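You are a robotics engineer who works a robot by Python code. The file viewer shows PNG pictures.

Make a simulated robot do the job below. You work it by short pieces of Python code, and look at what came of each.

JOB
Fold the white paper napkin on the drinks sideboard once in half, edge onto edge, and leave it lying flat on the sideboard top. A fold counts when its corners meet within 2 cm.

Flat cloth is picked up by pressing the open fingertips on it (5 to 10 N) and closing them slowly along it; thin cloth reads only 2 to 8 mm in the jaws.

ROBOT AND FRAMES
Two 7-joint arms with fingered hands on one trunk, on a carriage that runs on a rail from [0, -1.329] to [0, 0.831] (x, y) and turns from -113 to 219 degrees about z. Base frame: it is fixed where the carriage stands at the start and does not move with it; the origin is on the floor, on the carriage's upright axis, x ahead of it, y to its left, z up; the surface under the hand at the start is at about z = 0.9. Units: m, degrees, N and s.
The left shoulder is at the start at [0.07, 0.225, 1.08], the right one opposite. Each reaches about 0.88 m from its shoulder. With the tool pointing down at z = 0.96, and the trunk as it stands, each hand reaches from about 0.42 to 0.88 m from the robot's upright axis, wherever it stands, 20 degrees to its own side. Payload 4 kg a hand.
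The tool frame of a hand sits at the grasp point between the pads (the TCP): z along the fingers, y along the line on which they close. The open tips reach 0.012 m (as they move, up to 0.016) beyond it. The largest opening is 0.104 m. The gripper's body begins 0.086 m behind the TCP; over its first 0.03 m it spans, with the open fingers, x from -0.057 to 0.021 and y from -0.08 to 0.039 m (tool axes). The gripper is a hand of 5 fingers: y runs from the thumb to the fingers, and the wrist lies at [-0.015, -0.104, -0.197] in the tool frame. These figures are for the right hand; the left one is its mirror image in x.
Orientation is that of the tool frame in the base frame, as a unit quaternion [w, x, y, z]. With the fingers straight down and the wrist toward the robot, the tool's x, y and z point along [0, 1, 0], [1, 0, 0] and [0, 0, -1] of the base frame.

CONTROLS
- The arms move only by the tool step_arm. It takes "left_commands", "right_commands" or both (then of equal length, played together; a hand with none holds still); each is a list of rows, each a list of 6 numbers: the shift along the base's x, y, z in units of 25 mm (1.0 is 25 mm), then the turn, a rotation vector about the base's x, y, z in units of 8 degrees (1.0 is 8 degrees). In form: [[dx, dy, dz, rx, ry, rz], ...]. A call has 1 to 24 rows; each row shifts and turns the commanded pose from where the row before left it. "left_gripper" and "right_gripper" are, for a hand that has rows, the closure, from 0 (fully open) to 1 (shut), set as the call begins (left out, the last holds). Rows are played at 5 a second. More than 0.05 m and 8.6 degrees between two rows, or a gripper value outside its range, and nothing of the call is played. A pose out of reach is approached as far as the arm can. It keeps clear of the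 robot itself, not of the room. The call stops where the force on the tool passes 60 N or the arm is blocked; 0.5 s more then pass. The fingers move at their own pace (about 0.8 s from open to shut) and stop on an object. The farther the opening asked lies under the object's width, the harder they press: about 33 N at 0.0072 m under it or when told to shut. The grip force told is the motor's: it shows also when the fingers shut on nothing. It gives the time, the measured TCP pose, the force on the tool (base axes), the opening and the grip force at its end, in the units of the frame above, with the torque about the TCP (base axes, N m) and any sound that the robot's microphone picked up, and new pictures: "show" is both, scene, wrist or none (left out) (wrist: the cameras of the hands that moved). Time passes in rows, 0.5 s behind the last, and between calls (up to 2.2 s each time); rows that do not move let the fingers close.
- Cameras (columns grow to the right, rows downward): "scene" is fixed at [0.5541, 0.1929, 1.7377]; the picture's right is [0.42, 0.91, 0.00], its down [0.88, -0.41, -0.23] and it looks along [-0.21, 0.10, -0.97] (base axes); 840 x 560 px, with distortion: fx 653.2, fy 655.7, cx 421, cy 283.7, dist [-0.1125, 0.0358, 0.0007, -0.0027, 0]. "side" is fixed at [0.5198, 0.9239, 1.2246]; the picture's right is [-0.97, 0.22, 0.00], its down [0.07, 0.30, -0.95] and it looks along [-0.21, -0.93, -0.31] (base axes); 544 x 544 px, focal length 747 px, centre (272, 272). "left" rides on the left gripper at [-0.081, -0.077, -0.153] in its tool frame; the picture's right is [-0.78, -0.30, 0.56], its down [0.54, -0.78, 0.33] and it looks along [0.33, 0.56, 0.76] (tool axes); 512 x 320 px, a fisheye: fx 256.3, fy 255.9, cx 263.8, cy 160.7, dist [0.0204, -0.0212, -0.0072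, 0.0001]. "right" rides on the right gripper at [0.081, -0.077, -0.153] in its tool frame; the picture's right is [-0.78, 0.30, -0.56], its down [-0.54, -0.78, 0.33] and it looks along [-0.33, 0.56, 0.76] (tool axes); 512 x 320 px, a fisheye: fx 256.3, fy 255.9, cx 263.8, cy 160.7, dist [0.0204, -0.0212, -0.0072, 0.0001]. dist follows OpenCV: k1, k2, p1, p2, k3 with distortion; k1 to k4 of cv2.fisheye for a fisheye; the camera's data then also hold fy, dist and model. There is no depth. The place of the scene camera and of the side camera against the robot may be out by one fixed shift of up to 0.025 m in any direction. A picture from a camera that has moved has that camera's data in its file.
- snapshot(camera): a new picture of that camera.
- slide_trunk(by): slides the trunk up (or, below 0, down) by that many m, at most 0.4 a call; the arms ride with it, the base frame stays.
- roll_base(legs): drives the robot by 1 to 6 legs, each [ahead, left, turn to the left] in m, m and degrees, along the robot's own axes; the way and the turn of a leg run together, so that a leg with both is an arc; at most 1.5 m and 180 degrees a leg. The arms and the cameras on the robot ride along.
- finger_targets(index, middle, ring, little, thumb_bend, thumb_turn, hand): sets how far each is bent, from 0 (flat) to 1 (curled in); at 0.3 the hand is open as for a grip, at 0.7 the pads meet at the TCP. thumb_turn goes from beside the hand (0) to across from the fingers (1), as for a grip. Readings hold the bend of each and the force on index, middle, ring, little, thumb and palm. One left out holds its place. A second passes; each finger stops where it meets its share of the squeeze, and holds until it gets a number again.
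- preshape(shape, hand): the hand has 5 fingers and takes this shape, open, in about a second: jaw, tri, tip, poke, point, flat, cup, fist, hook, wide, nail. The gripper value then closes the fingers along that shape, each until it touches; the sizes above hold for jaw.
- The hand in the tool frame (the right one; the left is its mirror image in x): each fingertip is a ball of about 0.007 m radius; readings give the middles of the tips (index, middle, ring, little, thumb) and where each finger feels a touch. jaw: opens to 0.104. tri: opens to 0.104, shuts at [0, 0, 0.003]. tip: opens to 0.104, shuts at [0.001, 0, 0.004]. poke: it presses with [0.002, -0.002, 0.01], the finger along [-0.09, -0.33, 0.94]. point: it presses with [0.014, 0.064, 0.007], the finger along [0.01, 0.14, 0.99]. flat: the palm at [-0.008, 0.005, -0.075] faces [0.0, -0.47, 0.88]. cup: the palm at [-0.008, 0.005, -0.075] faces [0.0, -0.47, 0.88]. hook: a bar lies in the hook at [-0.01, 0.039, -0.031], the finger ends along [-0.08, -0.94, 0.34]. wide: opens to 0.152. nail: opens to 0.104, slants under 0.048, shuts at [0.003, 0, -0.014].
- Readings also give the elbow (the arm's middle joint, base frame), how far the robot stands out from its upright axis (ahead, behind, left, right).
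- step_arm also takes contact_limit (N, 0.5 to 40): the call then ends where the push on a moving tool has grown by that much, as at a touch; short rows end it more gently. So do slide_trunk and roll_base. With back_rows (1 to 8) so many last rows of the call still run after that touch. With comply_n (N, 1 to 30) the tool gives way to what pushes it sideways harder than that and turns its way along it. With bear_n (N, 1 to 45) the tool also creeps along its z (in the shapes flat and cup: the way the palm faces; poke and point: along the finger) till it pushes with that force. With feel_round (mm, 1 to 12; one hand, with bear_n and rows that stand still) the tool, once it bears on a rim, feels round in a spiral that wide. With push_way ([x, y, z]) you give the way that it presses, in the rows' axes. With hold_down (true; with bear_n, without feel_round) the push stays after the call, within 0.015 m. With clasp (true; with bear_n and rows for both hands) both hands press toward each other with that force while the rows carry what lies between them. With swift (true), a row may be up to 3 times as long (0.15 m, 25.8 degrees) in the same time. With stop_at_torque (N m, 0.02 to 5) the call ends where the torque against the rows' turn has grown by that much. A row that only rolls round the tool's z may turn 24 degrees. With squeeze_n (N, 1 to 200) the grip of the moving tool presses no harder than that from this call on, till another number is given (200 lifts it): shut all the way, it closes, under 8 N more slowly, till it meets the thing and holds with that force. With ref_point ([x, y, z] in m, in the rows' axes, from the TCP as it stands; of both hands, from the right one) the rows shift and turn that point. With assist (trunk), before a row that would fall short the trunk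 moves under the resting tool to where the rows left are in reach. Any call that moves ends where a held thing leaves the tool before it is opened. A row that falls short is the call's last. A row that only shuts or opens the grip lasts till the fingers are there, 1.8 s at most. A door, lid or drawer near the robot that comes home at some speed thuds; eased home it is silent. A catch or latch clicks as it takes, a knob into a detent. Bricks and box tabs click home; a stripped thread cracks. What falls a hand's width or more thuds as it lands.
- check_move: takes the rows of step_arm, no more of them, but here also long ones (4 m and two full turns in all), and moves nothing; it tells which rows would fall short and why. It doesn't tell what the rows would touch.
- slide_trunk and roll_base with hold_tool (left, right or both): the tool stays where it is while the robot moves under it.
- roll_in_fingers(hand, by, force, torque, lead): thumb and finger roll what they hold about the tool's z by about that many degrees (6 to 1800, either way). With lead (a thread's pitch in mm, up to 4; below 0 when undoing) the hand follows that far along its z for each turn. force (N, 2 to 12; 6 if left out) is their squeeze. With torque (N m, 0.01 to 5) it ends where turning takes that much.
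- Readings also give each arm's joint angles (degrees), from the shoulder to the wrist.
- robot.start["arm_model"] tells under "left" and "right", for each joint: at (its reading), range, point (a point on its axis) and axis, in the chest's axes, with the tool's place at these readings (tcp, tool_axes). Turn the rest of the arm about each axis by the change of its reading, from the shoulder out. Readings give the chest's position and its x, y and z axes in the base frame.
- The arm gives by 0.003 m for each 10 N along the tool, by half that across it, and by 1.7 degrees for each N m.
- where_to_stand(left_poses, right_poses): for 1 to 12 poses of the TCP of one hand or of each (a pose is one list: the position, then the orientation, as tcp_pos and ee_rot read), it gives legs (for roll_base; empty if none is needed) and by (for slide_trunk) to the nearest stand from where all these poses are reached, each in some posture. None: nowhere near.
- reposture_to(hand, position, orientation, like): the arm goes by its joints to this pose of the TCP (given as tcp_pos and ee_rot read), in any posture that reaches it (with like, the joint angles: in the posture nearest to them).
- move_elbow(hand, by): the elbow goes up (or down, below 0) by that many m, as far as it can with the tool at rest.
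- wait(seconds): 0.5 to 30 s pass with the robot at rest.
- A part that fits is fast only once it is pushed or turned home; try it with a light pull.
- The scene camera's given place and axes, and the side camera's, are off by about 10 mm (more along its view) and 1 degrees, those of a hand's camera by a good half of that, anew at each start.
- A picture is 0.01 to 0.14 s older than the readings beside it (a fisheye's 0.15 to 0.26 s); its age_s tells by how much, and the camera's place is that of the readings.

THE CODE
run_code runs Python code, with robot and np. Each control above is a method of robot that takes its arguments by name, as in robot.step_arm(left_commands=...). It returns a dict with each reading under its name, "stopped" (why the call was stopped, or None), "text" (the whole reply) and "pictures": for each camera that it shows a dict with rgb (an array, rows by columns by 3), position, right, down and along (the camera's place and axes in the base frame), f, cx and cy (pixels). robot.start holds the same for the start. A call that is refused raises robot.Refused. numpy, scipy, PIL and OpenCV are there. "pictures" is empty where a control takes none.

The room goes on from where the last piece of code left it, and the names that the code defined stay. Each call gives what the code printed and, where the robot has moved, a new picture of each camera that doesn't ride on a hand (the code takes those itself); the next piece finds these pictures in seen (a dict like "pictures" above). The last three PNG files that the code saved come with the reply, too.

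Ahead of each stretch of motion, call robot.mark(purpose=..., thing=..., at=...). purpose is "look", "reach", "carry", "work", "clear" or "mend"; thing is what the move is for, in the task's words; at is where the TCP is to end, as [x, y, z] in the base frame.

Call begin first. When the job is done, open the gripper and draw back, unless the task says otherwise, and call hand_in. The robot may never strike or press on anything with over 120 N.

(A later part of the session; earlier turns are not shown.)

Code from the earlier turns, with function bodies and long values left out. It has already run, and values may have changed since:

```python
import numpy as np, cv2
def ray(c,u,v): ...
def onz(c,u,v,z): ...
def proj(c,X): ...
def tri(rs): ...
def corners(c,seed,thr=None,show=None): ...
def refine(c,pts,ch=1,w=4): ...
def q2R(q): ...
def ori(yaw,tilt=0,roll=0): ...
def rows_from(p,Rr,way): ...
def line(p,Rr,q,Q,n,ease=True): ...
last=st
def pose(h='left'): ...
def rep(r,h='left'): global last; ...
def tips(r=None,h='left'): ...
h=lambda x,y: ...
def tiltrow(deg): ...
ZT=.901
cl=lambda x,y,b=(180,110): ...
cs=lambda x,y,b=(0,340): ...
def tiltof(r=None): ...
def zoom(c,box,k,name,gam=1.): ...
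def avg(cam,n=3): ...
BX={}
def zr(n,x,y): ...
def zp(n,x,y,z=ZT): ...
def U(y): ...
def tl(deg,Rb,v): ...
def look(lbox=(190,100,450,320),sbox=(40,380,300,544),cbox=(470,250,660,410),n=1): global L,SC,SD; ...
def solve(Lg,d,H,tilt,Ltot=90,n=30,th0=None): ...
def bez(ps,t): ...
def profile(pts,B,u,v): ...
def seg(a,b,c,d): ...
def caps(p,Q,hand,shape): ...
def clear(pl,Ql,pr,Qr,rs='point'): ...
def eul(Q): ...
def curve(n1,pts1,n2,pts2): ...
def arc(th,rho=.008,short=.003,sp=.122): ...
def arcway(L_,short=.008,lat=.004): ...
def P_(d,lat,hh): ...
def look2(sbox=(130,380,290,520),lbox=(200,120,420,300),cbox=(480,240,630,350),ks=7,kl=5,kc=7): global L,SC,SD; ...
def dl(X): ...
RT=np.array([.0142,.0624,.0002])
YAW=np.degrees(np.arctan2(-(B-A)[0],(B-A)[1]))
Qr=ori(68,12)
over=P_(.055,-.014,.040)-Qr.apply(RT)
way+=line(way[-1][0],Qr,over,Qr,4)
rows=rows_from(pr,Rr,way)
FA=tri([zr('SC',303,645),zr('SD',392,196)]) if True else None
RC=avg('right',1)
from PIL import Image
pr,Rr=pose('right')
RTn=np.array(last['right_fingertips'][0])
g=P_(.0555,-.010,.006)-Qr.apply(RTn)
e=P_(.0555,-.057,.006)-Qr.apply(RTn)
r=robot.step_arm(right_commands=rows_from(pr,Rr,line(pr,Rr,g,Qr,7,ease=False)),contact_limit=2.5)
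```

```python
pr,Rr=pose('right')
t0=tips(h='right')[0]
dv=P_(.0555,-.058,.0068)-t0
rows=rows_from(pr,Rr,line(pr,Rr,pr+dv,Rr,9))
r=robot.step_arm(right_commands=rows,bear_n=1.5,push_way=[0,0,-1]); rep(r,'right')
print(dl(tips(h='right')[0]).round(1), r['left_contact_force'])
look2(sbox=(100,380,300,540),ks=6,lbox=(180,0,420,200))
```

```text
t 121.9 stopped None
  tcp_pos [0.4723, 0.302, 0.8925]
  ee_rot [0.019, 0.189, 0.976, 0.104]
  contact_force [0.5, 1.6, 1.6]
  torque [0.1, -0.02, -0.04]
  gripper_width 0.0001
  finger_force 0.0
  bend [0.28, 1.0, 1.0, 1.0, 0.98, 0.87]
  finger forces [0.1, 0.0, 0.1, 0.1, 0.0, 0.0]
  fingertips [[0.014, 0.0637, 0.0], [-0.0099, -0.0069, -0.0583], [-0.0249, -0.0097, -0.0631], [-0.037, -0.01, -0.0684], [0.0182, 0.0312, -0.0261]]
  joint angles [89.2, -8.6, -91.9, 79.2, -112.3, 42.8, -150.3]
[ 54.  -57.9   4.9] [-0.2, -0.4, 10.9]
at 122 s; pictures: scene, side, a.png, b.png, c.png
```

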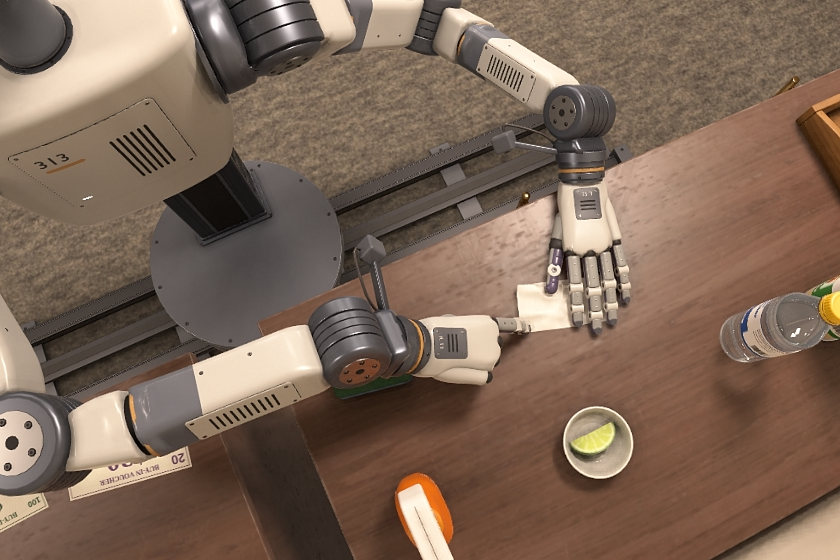

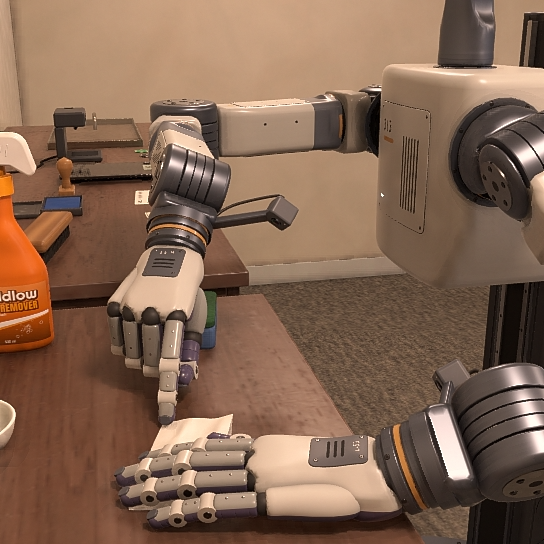

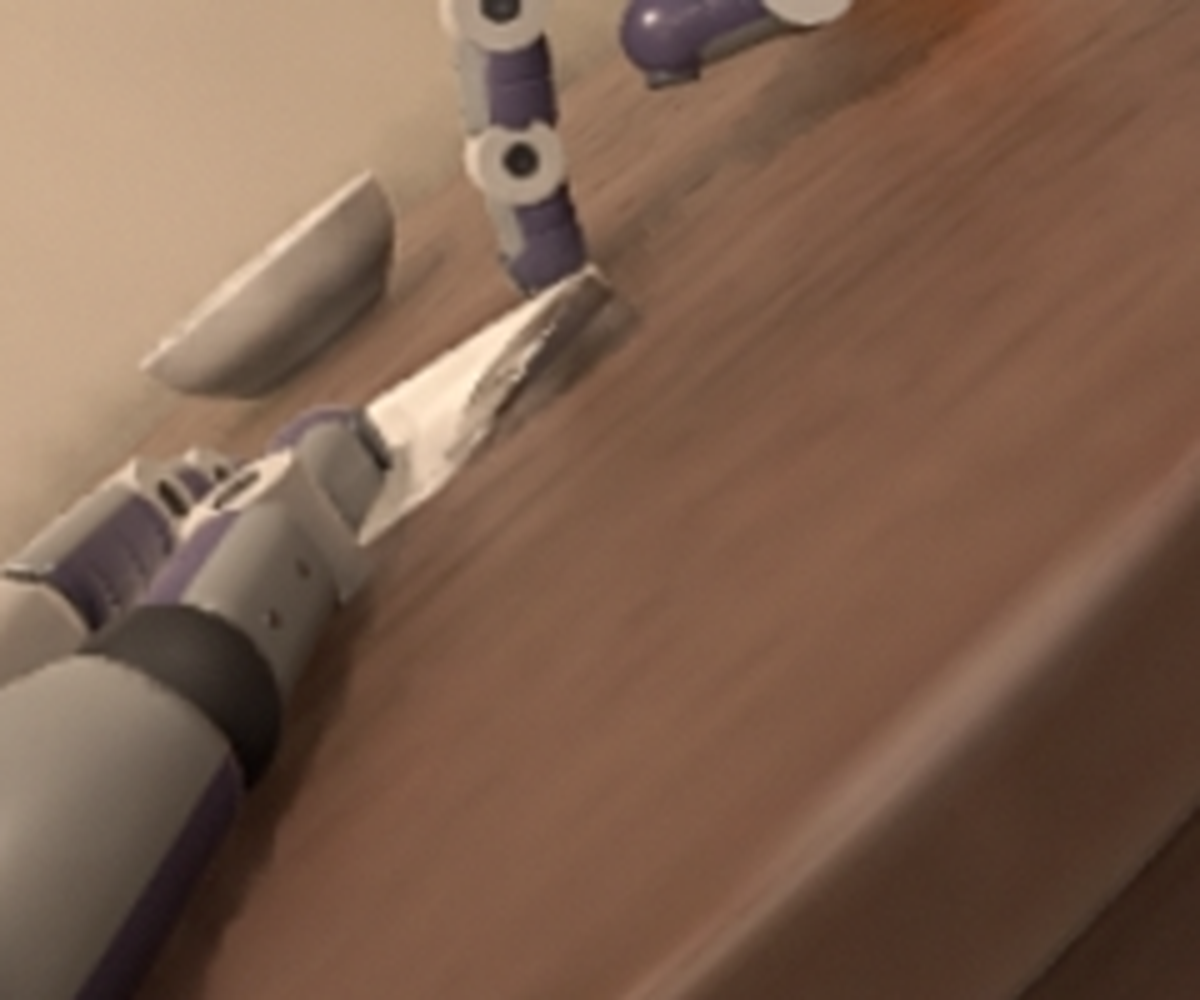

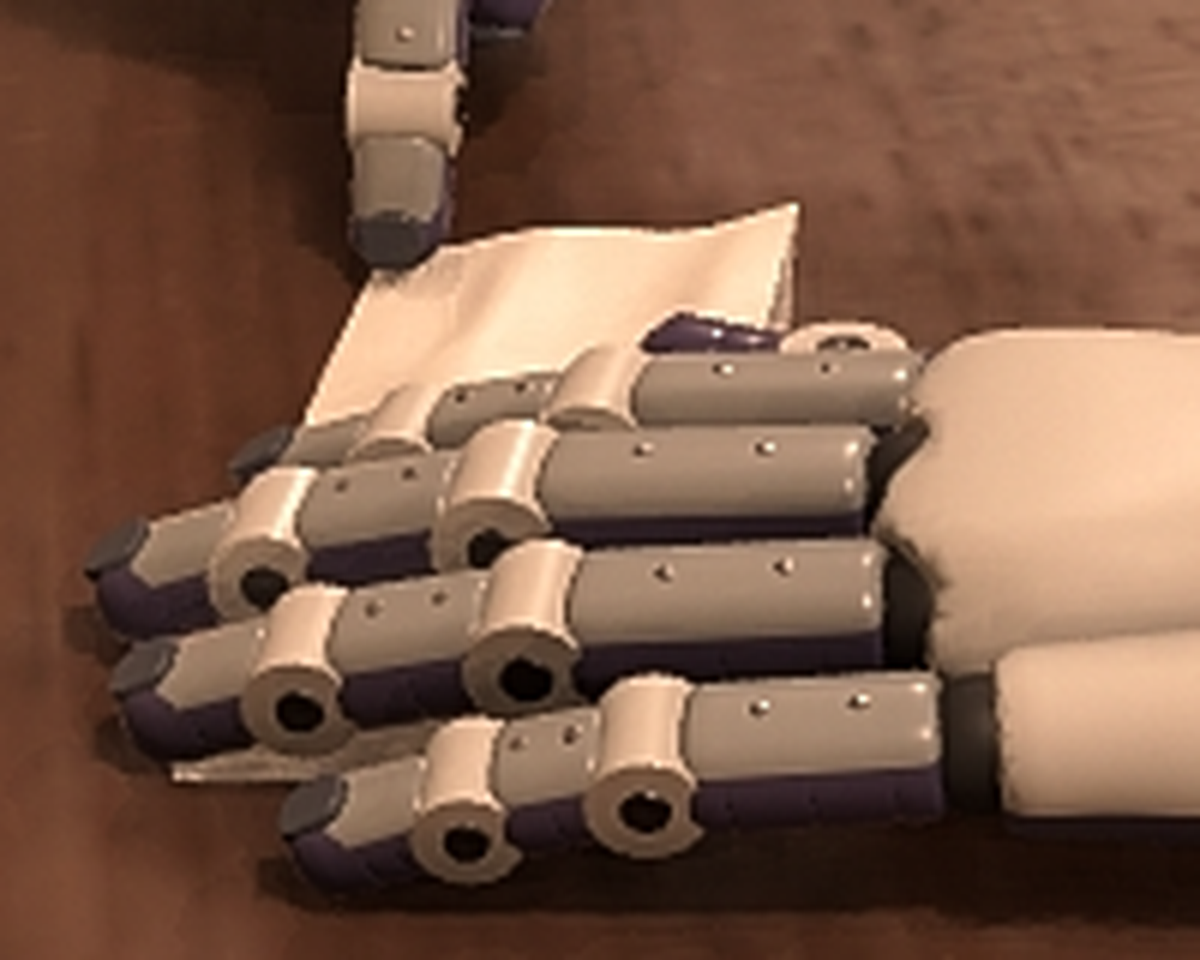

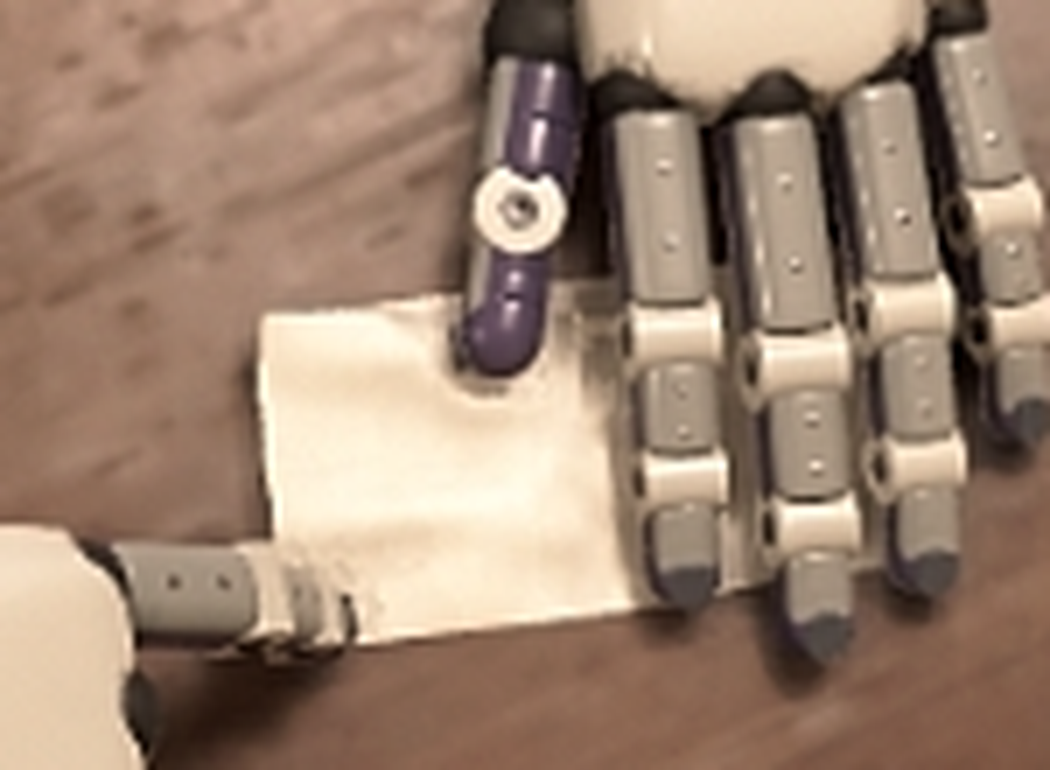

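```python
pl,Rl=pose('left'); pr,Rr=pose('right')
Ql=ori(YAW,14,0)
endl=np.array([.435,.485,.965])
endr=pr+np.array([-.02,-.035,.075])
wl=[(pl+[0,0,.004],Rl),(pl+[0,0,.010],Rl),(pl+[0,0,.020],Rl),(pl+[0,0,.034],Rl)]
wl+=line(wl[-1][0],Rl,endl,Ql,6,ease=False)
wr=[(pr,Rr),(pr,Rr),(pr+[0,0,.002],Rr),(pr+[0,0,.008],Rr),(pr+[0,0,.018],Rr),(pr+[0,0,.032],Rr)]
wr+=line(wr[-1][0],Rr,endr,Rr,4,ease=False)
rl=rows_from(pl,Rl,wl); rr=rows_from(pr,Rr,wr)
print(robot.check_move(left_commands=rl,right_commands=rr)['text'])
robot.mark(purpose='clear',thing='the folded napkin',at=[float(x) for x in endl])
r=robot.step_arm(left_commands=rl,right_commands=rr); rep(r)
look2(sbox=(110,380,270,520),lbox=(180,80,420,280))
```

```text
every row is in reach
left fingertips at the last pose, as now bent (base frame): [[0.515, 0.447, 1.003], [0.533, 0.465, 1.001], [0.531, 0.489, 1.002], [0.515, 0.518, 1.01], [0.465, 0.435, 1.016]]
right fingertips at the last pose, as now bent (base frame): [[0.463, 0.329, 0.98], [0.455, 0.246, 1.022], [0.468, 0.236, 1.027], [0.479, 0.231, 1.03], [0.445, 0.297, 1.0]]
t 125.2 stopped None
  tcp_pos [0.4344, 0.4864, 0.9582]
  ee_rot [0.091, 0.808, 0.58, 0.06]
  contact_force [0.4, -0.8, -0.2]
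  torque [-0.01, 0.0, 0.0]
  gripper_width 0.0961
  finger_force 0.1
  bend [0.0, 0.0, 0.0, 0.0, 0.71, 0.0]
  finger forces [0.0, 0.0, 0.0, 0.0, 0.0, 0.0]
  fingertips [[-0.0119, 0.0961, -0.0251], [0.0109, 0.1056, -0.0206], [0.0326, 0.0982, -0.023], [0.0545, 0.0761, -0.0358], [-0.0405, 0.0556, -0.0469]]
  joint angles [-20.8, 64.3, 51.6, 112.4, 88.8, -76.3, -13.9]
at 125 s; pictures: scene, side, a.png, b.png, c.png
```

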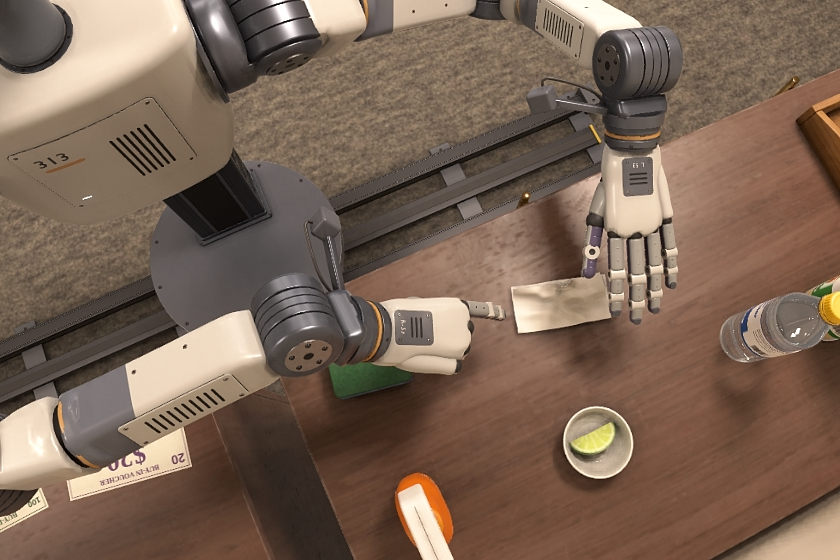

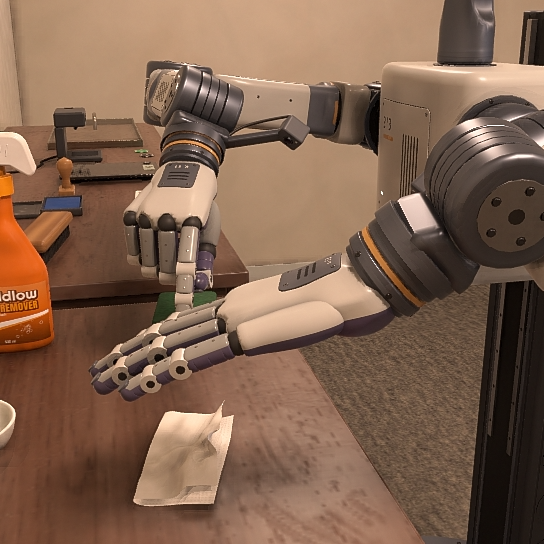

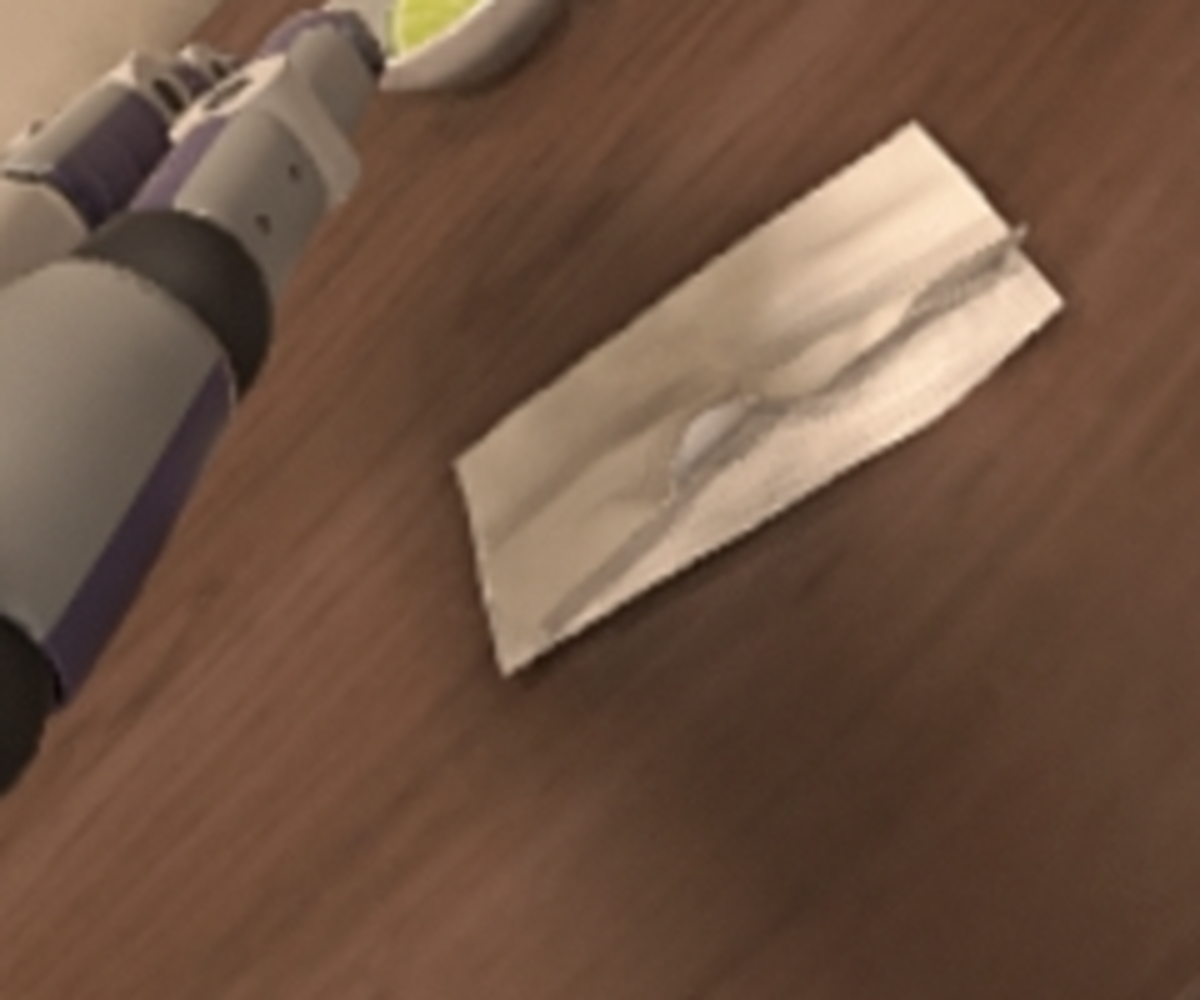

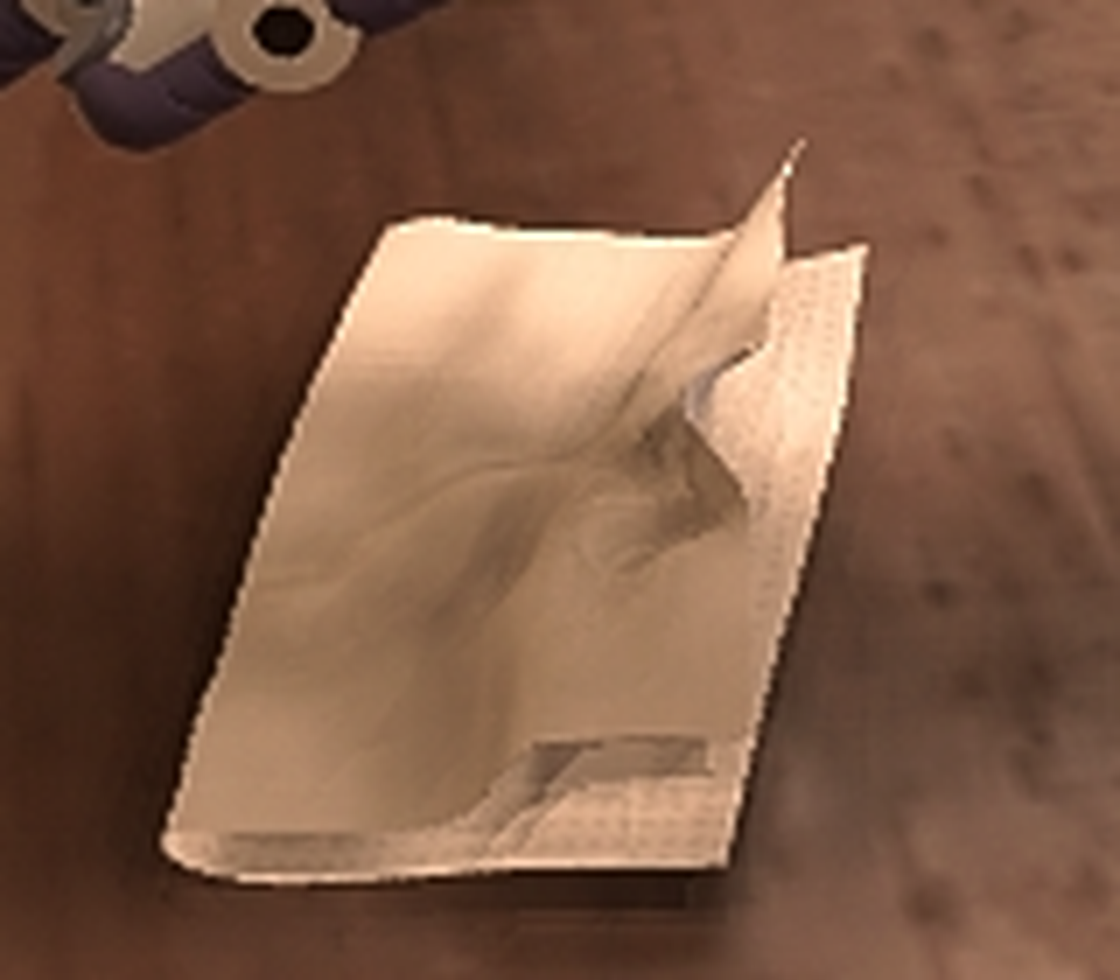

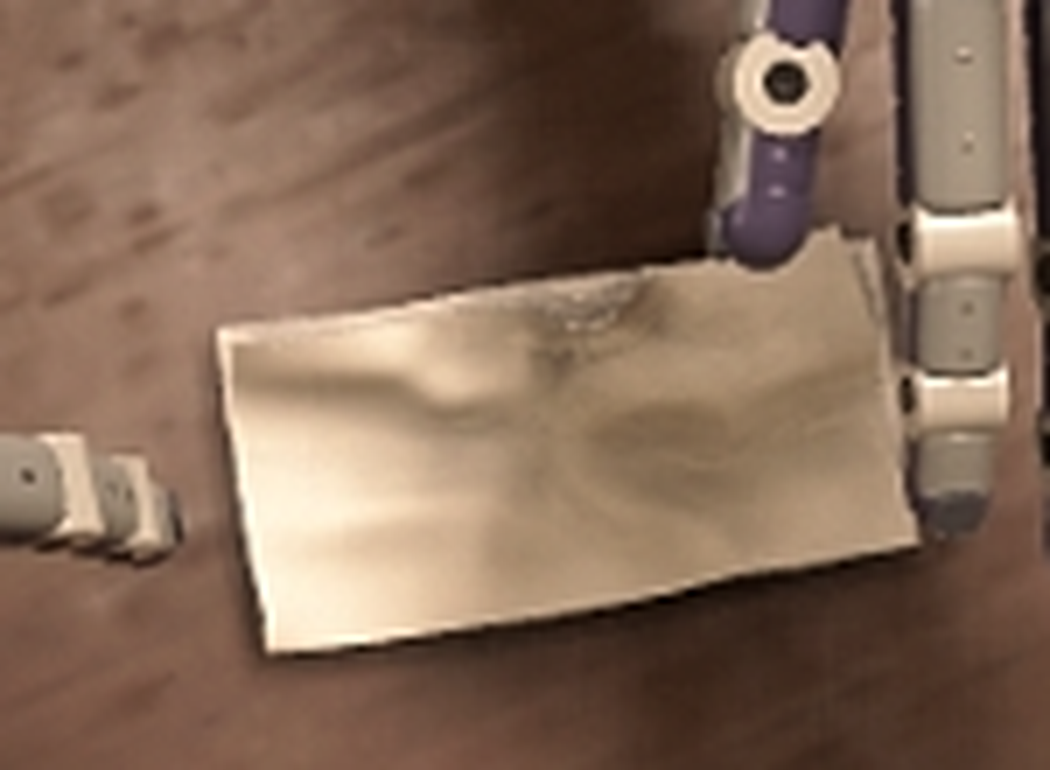

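```python
pts={}
def T3(n,*obs):
    X,e=tri([zr(*o) for o in obs]); pts[n]=X; print(n,X.round(4),dl(X).round(1),np.round(np.array(e)*1000,1))
T3('A',('SD',866,245),('L',1064,302),('SC',217,328))
T3('D',('SD',803,142),('L',1026,226))
T3('B',('SD',727,865),('L',505,677),('SC',872,240))
T3('C',('SD',706,738),('SC',835,225))
T3('FA',('SD',390,228),('L',914,120),('SC',268,655))
T3('FB',('SD',163,840),('L',455,465),('SC',918,543))
T3('mid',('SD',688,405),('L',745,400))
print('AD',np.linalg.norm(pts['A']-pts['D']),'BC',np.linalg.norm(pts['B']-pts['C']))
RC=avg('right',3)
print(proj(RC,pts['A']),proj(RC,pts['B']))
L=avg('left',4); SD=avg('side',4)
BX['RC']=((170,90,310,230),7); zoom(RC,*BX['RC'],'c.png',1.0)
BX['L']=((260,95,410,225),8); zoom(L,*BX['L'],'a.png',.9)
BX['SD']=((125,390,245,515),9); zoom(SD,*BX['SD'],'b.png',1.2)
```

```text
A [0.427  0.3706 0.9059] [ -0.4 -70.3   4.9] [0.7 1.1 0.7]
D [0.434  0.3683 0.9198] [  6.9 -70.2  18.8] [0.4 0.4]
B [0.4627 0.4902 0.9057] [-4.7 54.5  4.7] [1.2 1.5 1.6]
C [0.4613 0.481  0.9157] [-3.1 45.4 14.7] [1.4 1.4]
FA [0.484  0.3517 0.9052] [ 59.7 -70.    4.2] [1.5 0.9 1.4]
FB [0.5168 0.4712 0.9041] [52.7 53.7  3.1] [1.4 1.4 1.8]
mid [0.4558 0.4226 0.9182] [ 10.3 -11.8  17.2] [0.3 0.3]
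AD 0.01571411079501462 BC 0.013600453119018327
[[197.4428 134.4282]] [[223.3563  76.1328]]
at 125 s; pictures: c.png, a.png, b.png
```

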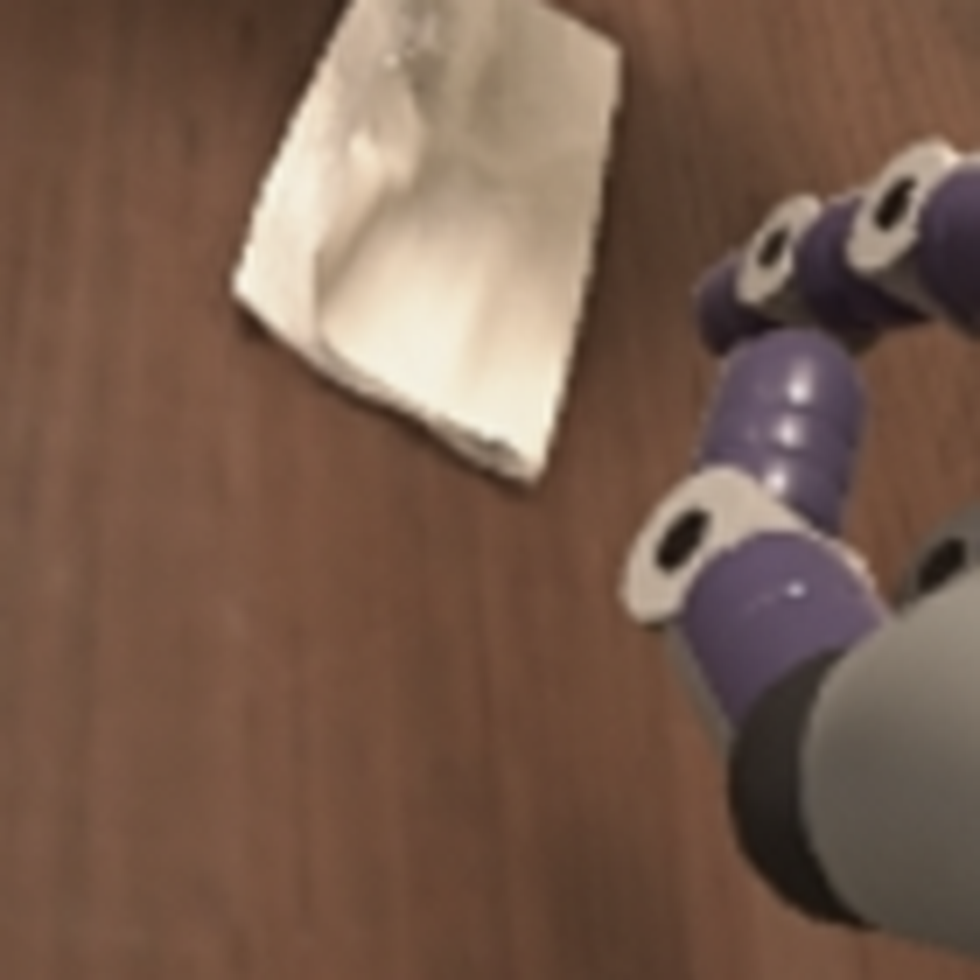

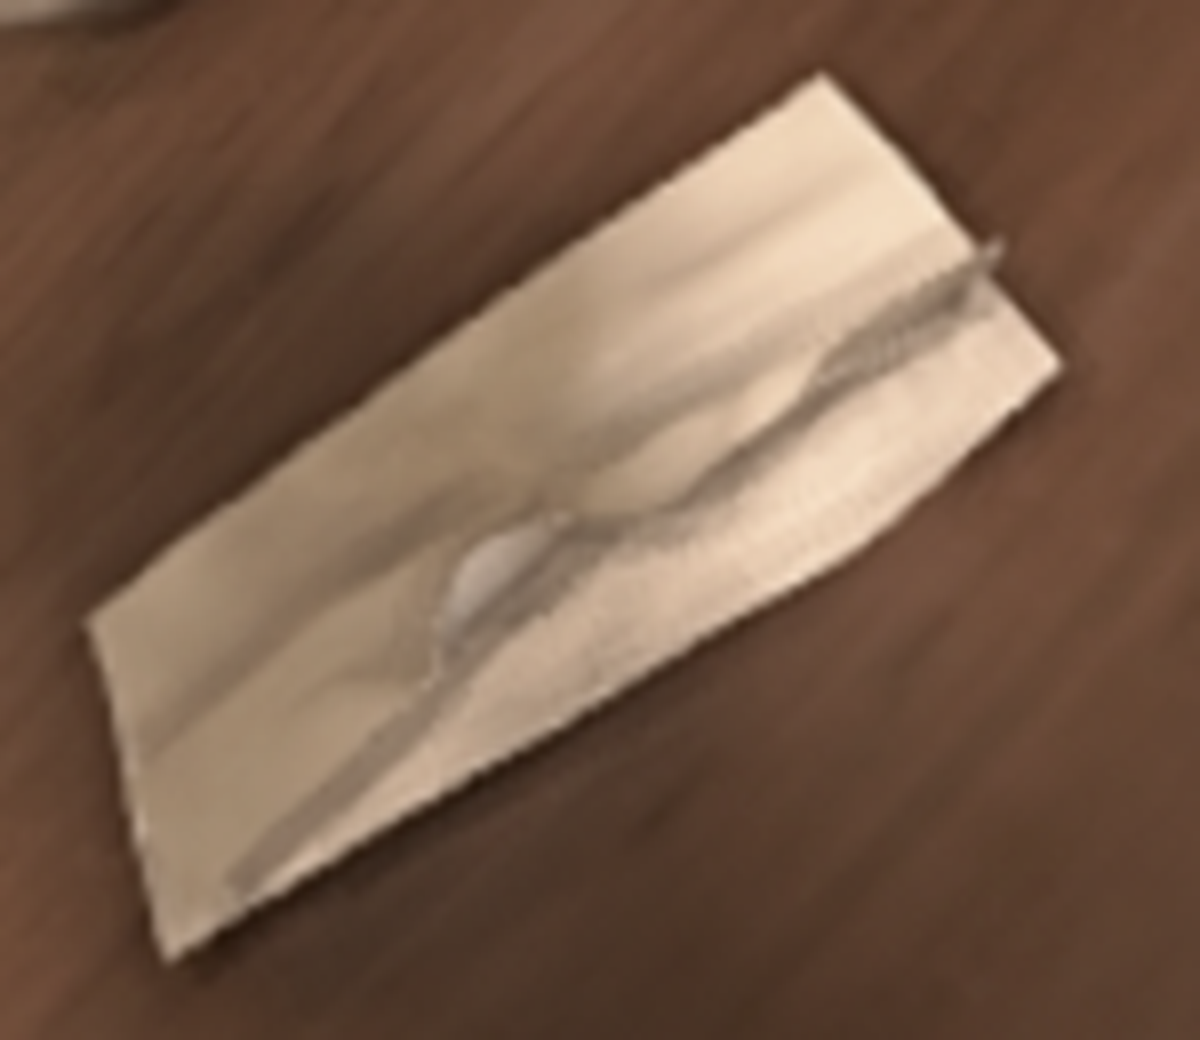

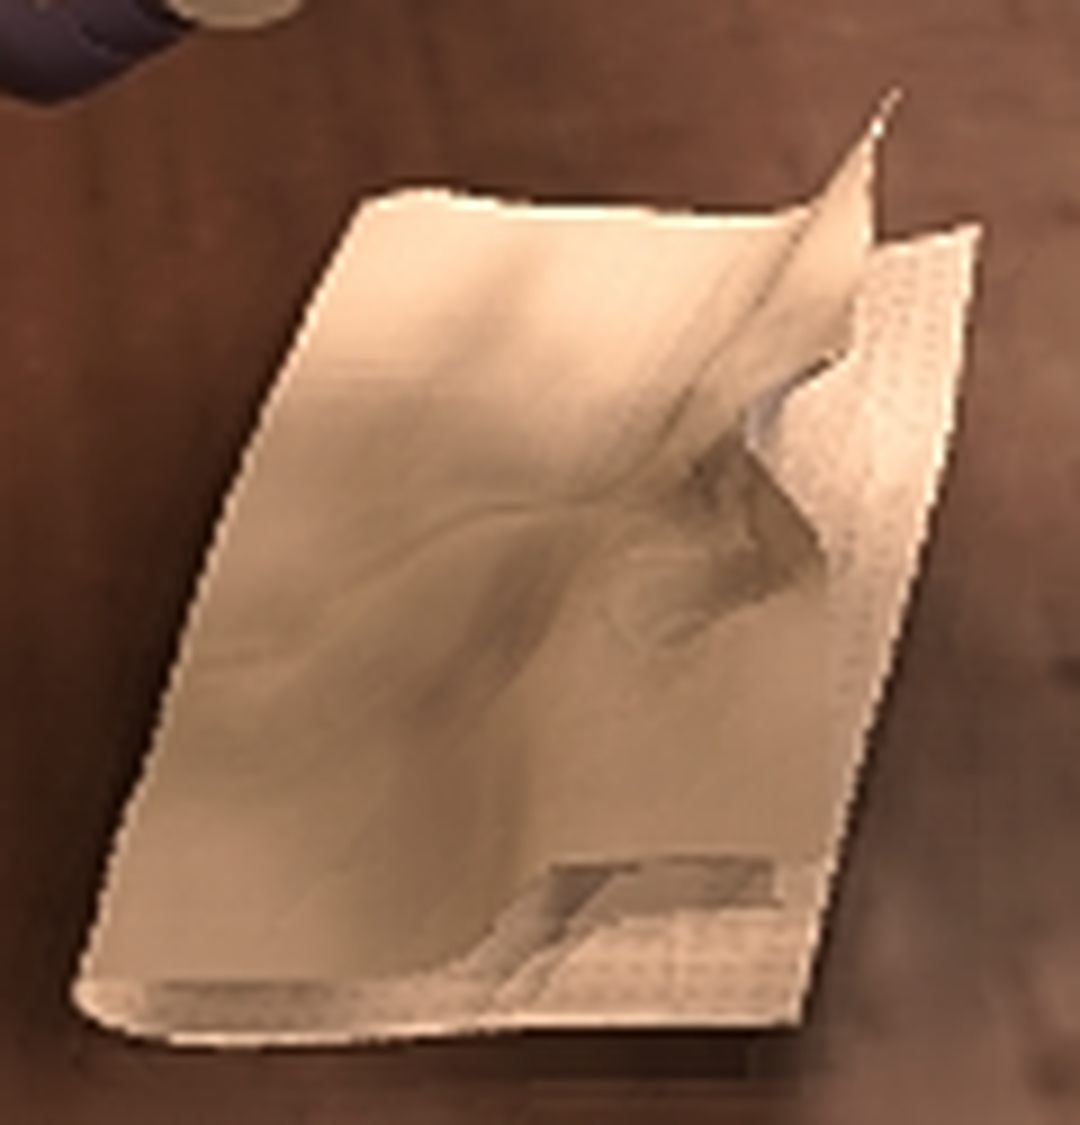

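```python
def polymatch(n1,P1,n2,P2,N=200):
    P2=np.array(P2,float); s=np.r_[0,np.cumsum(np.linalg.norm(np.diff(P2,axis=0),axis=1))]
    ss=np.linspace(0,s[-1],N); Q=np.c_[np.interp(ss,s,P2[:,0]),np.interp(ss,s,P2[:,1])]
    R2=[zr(n2,*q) for q in Q]
    for p in P1:
        r1=zr(n1,*p); res=[tri([r1,r2]) for r2 in R2]; e=np.array([x[1][0] for x in res])
        ok=[i for i in range(N) if -.002<res[i][0][2]-ZT<.03]
        i=min(ok,key=lambda i:e[i]); print(p,Q[i].round(),dl(res[i][0]).round(1),round(e[i]*1000,2))
polymatch('L',[(1003,240),(900,312),(820,372),(790,410),(730,462),(670,512),(610,515),(555,512),(490,540),(445,595),(432,680),(330,780),(228,882)],
          'SD',[(900,90),(872,150),(872,245),(855,310),(850,350),(790,380),(752,410),(748,445),(790,505),(825,560),(822,640),(805,740),(775,858)])
A_,B_=pts['A'],pts['B']
print('yaw now',np.degrees(np.arctan2(-(B_-A_)[0],(B_-A_)[1])))
print(robot.start['right_tcp_pos'],robot.start['right_ee_rot'],robot.start['left_tcp_pos'],robot.start['left_ee_rot'])
print(pose('right')[0])
```

```text
(1003, 240) [893. 106.] [  7.7 -70.5  17.5] 0.02
(900, 312) [872. 179.] [  7.4 -56.6  17.4] 0.03
(820, 372) [872. 227.] [  5.5 -45.6  18.7] 0.03
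(790, 410) [864. 277.] [  5.5 -40.6  16.3] 0.03
(730, 462) [839. 356.] [  6.3 -31.9  13.4] 0.0
(670, 512) [773. 481.] [ 10.8 -22.7   6.1] 0.08
(610, 515) [758. 459.] [ 10.9 -17.1  11.5] 0.0
(555, 512) [796. 377.] [  6.6 -13.2  22. ] 0.0
(490, 540) [808. 371.] [ 4.3 -6.3 26.6] 0.03
(445, 595) [773. 481.] [ 5.9  2.  21.1] 0.01
(432, 680) [824. 578.] [ 0.6  8.4 16.2] 0.0
(330, 780) [806. 736.] [-0.7 25.2 12. ] 0.02
(228, 882) [775. 858.] [-2.5 41.6 10.6] 1.81
yaw now -16.624342265320657
[0.5212, 0.0089, 1.138] [-0.001, 0.707, 0.707, 0.0] [0.4132, 0.4857, 1.1297] [0.0, 0.707, 0.708, 0.0]
[0.4537 0.268  0.9667]
at 125 s; pictures: none, as the robot has not moved
```

```python
RC=avg('right',5); SC=avg('scene',5)
BX['RC']=((185,60,275,170),10); zoom(RC,*BX['RC'],'a.png',1.0)
BX['SC']=((505,262,620,342),10); zoom(SC,*BX['SC'],'c.png',1.3)
for a,b in [((490,540),(748,445)),((490,540),(752,410)),((555,512),(752,410)),((555,512),(775,390)),((445,595),(785,500)),((432,680),(825,560)),((670,512),(850,350))]:
    X,e=tri([zr('L',*a),zr('SD',*b)]); 
    pr_=(proj(RC,X)[0]-BX['RC'][0][:2]+.5)*10; ps=(proj(SC,X)[0]-BX['SC'][0][:2]+.5)*10
    print(a,b,dl(X).round(1),round(e[0]*1000,1),pr_.round(),ps.round())
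for n in 'ABCD':
    X=pts[n]; print(n,((proj(RC,X)[0]-BX['RC'][0][:2]+.5)*10).round(),((proj(SC,X)[0]-BX['SC'][0][:2]+.5)*10).round())
```

```text
(490, 540) (748, 445) [ 9.5 -5.  20.3] 0.2 [427. 373.] [595. 239.]
(490, 540) (752, 410) [ 8.6 -5.5 22.7] 0.6 [429. 359.] [593. 228.]
(555, 512) (752, 410) [ 10.1 -12.7  18.6] 0.4 [408. 420.] [534. 254.]
(555, 512) (775, 390) [  8.3 -13.   20.5] 0.3 [403. 402.] [532. 236.]
(445, 595) (785, 500) [ 5.5  2.3 20.2] 0.9 [414. 325.] [645. 203.]
(432, 680) (825, 560) [ 0.3  8.1 17.3] 0.4 [379. 293.] [677. 164.]
(670, 512) (850, 350) [  3.  -24.   17.7] 1.2 [330. 444.] [438. 211.]
A [129. 749.] [ 66. 248.]
B [389. 166.] [993. 112.]
C [419. 155.] [948. 112.]
D [249. 710.] [ 89. 279.]
at 125 s; pictures: a.png, c.png
```

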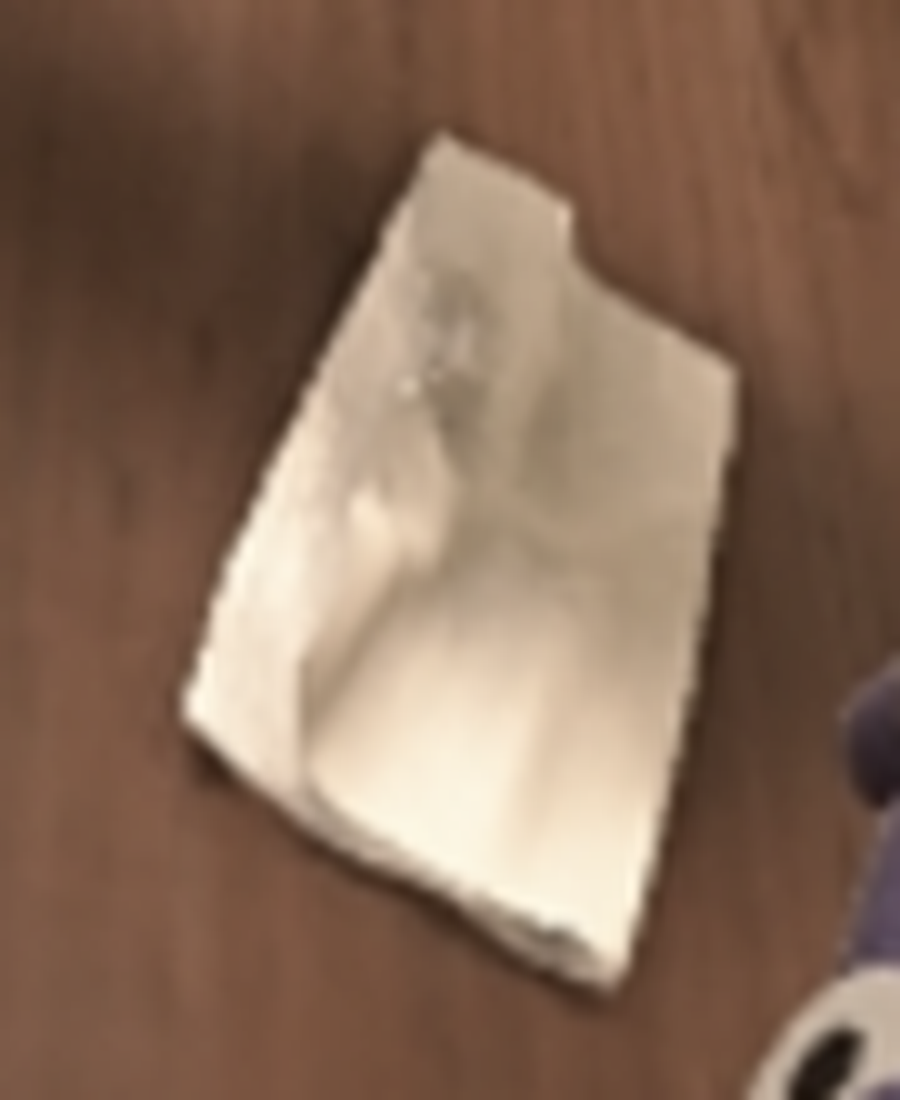

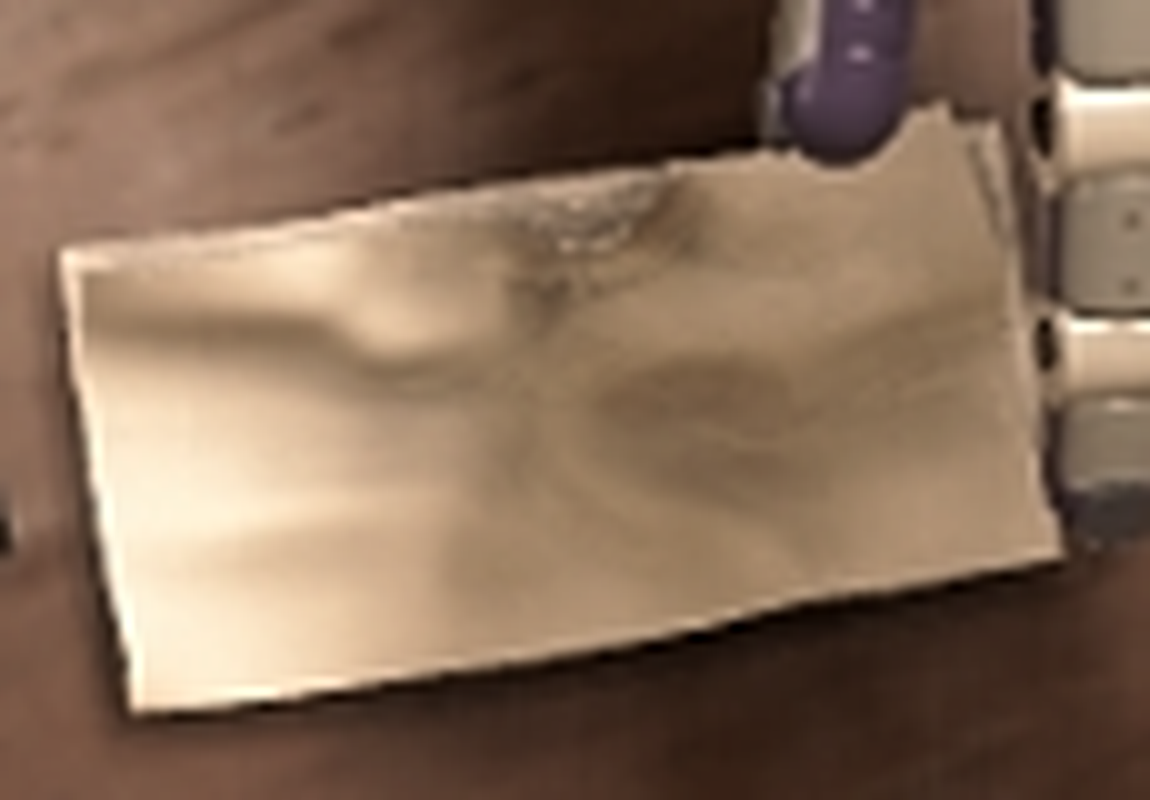

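```python
M=np.r_[((pts['A']+pts['B'])/2)[:2],ZT]; YAW=-16.6
u=np.array([np.cos(np.radians(YAW)),np.sin(np.radians(YAW)),0]); v=np.array([-u[1],u[0],0])
PK=tri([zr('L',490,540),zr('SD',748,445)])[0]
for n in pts: print(n,dl(pts[n]).round(1))
print('pucker',dl(PK).round(1))
Qj=ori(YAW,0,0)
hov=P_(.024+.017,.002,.040)
robot.mark(purpose='reach',thing='the curled free edge of the napkin',at=[float(x) for x in hov])
r=robot.preshape(shape='jaw',hand='left'); rep(r)
pl,Rl=pose('left'); pr,Rr=pose('right')
endr=np.array([.44,.19,1.0])
rl=rows_from(pl,Rl,line(pl,Rl,hov,Qj,7)); rr=rows_from(pr,Rr,line(pr,Rr,endr,ori(62,12),7))
print(robot.check_move(left_commands=rl,right_commands=rr)['text'])
r=robot.step_arm(left_commands=rl,right_commands=rr,left_gripper=.80); rep(r)
print([dl(t).round(1).tolist() for t in tips()])
look2(sbox=(110,360,290,520),ks=6,lbox=(170,90,370,270))
```

```text
A [ -0.  -62.4   4.9]
D [  7.3 -62.6  18.8]
B [ 0.  62.4  4.7]
C [ 1.3 53.2 14.7]
FA [ 60.1 -64.2   4.2]
FB [57.3 59.6  3.1]
mid [12.7 -4.3 17.2]
pucker [12.2  2.5 20.3]
t 126.1 stopped None
  tcp_pos [0.4344, 0.4864, 0.9579]
  ee_rot [0.091, 0.808, 0.58, 0.06]
  contact_force [-0.2, 0.5, 0.4]
  torque [-0.01, -0.02, 0.01]
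  gripper_width 0.0962
  finger_force 0.0
  bend [0.29, 0.29, 0.28, 0.23, 0.33, 0.91]
  finger forces [0.0, 0.0, 0.1, 0.0, 0.0, 0.0]
  fingertips [[-0.0069, 0.0621, 0.001], [0.0114, 0.0606, 0.0026], [0.0282, 0.0632, -0.0005], [0.0447, 0.0614, -0.022], [-0.0067, -0.0533, 0.0047]]
  joint angles [-20.8, 64.3, 51.6, 112.4, 88.8, -76.3, -13.9]
every row is in reach
left fingertips at the last pose, as now bent (base frame): [[0.54, 0.398, 0.939], [0.546, 0.414, 0.938], [0.55, 0.431, 0.941], [0.553, 0.447, 0.961], [0.429, 0.435, 0.939]]
right fingertips at the last pose, as now bent (base frame): [[0.455, 0.249, 1.012], [0.439, 0.168, 1.056], [0.451, 0.157, 1.06], [0.461, 0.151, 1.064], [0.435, 0.219, 1.033]]
t 128.2 stopped None
  tcp_pos [0.4855, 0.4185, 0.9404]
  ee_rot [-0.001, 0.801, 0.598, 0.0]
  contact_force [-0.5, -0.9, -0.4]
  torque [0.07, -0.01, -0.03]
  gripper_width 0.0189
  finger_force 0.0
  bend [0.62, 0.62, 0.62, 0.62, 0.62, 1.0]
  finger forces [0.1, 0.0, 0.1, 0.1, 0.0, 0.0]
  fingertips [[-0.0061, 0.0171, 0.0038], [0.0111, 0.017, 0.0036], [0.0272, 0.0187, 0.0], [0.0429, 0.0206, -0.0128], [0.0, -0.0196, 0.0036]]
  joint angles [-21.4, 90.0, 31.4, 112.0, 89.9, -62.5, 6.4]
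[[59.5, -5.9, 35.6], [59.3, 11.3, 35.8], [61.0, 27.4, 39.4], [62.9, 43.1, 52.2], [22.8, 0.2, 35.8]]
at 128 s; pictures: scene, side, a.png, b.png, c.png
```

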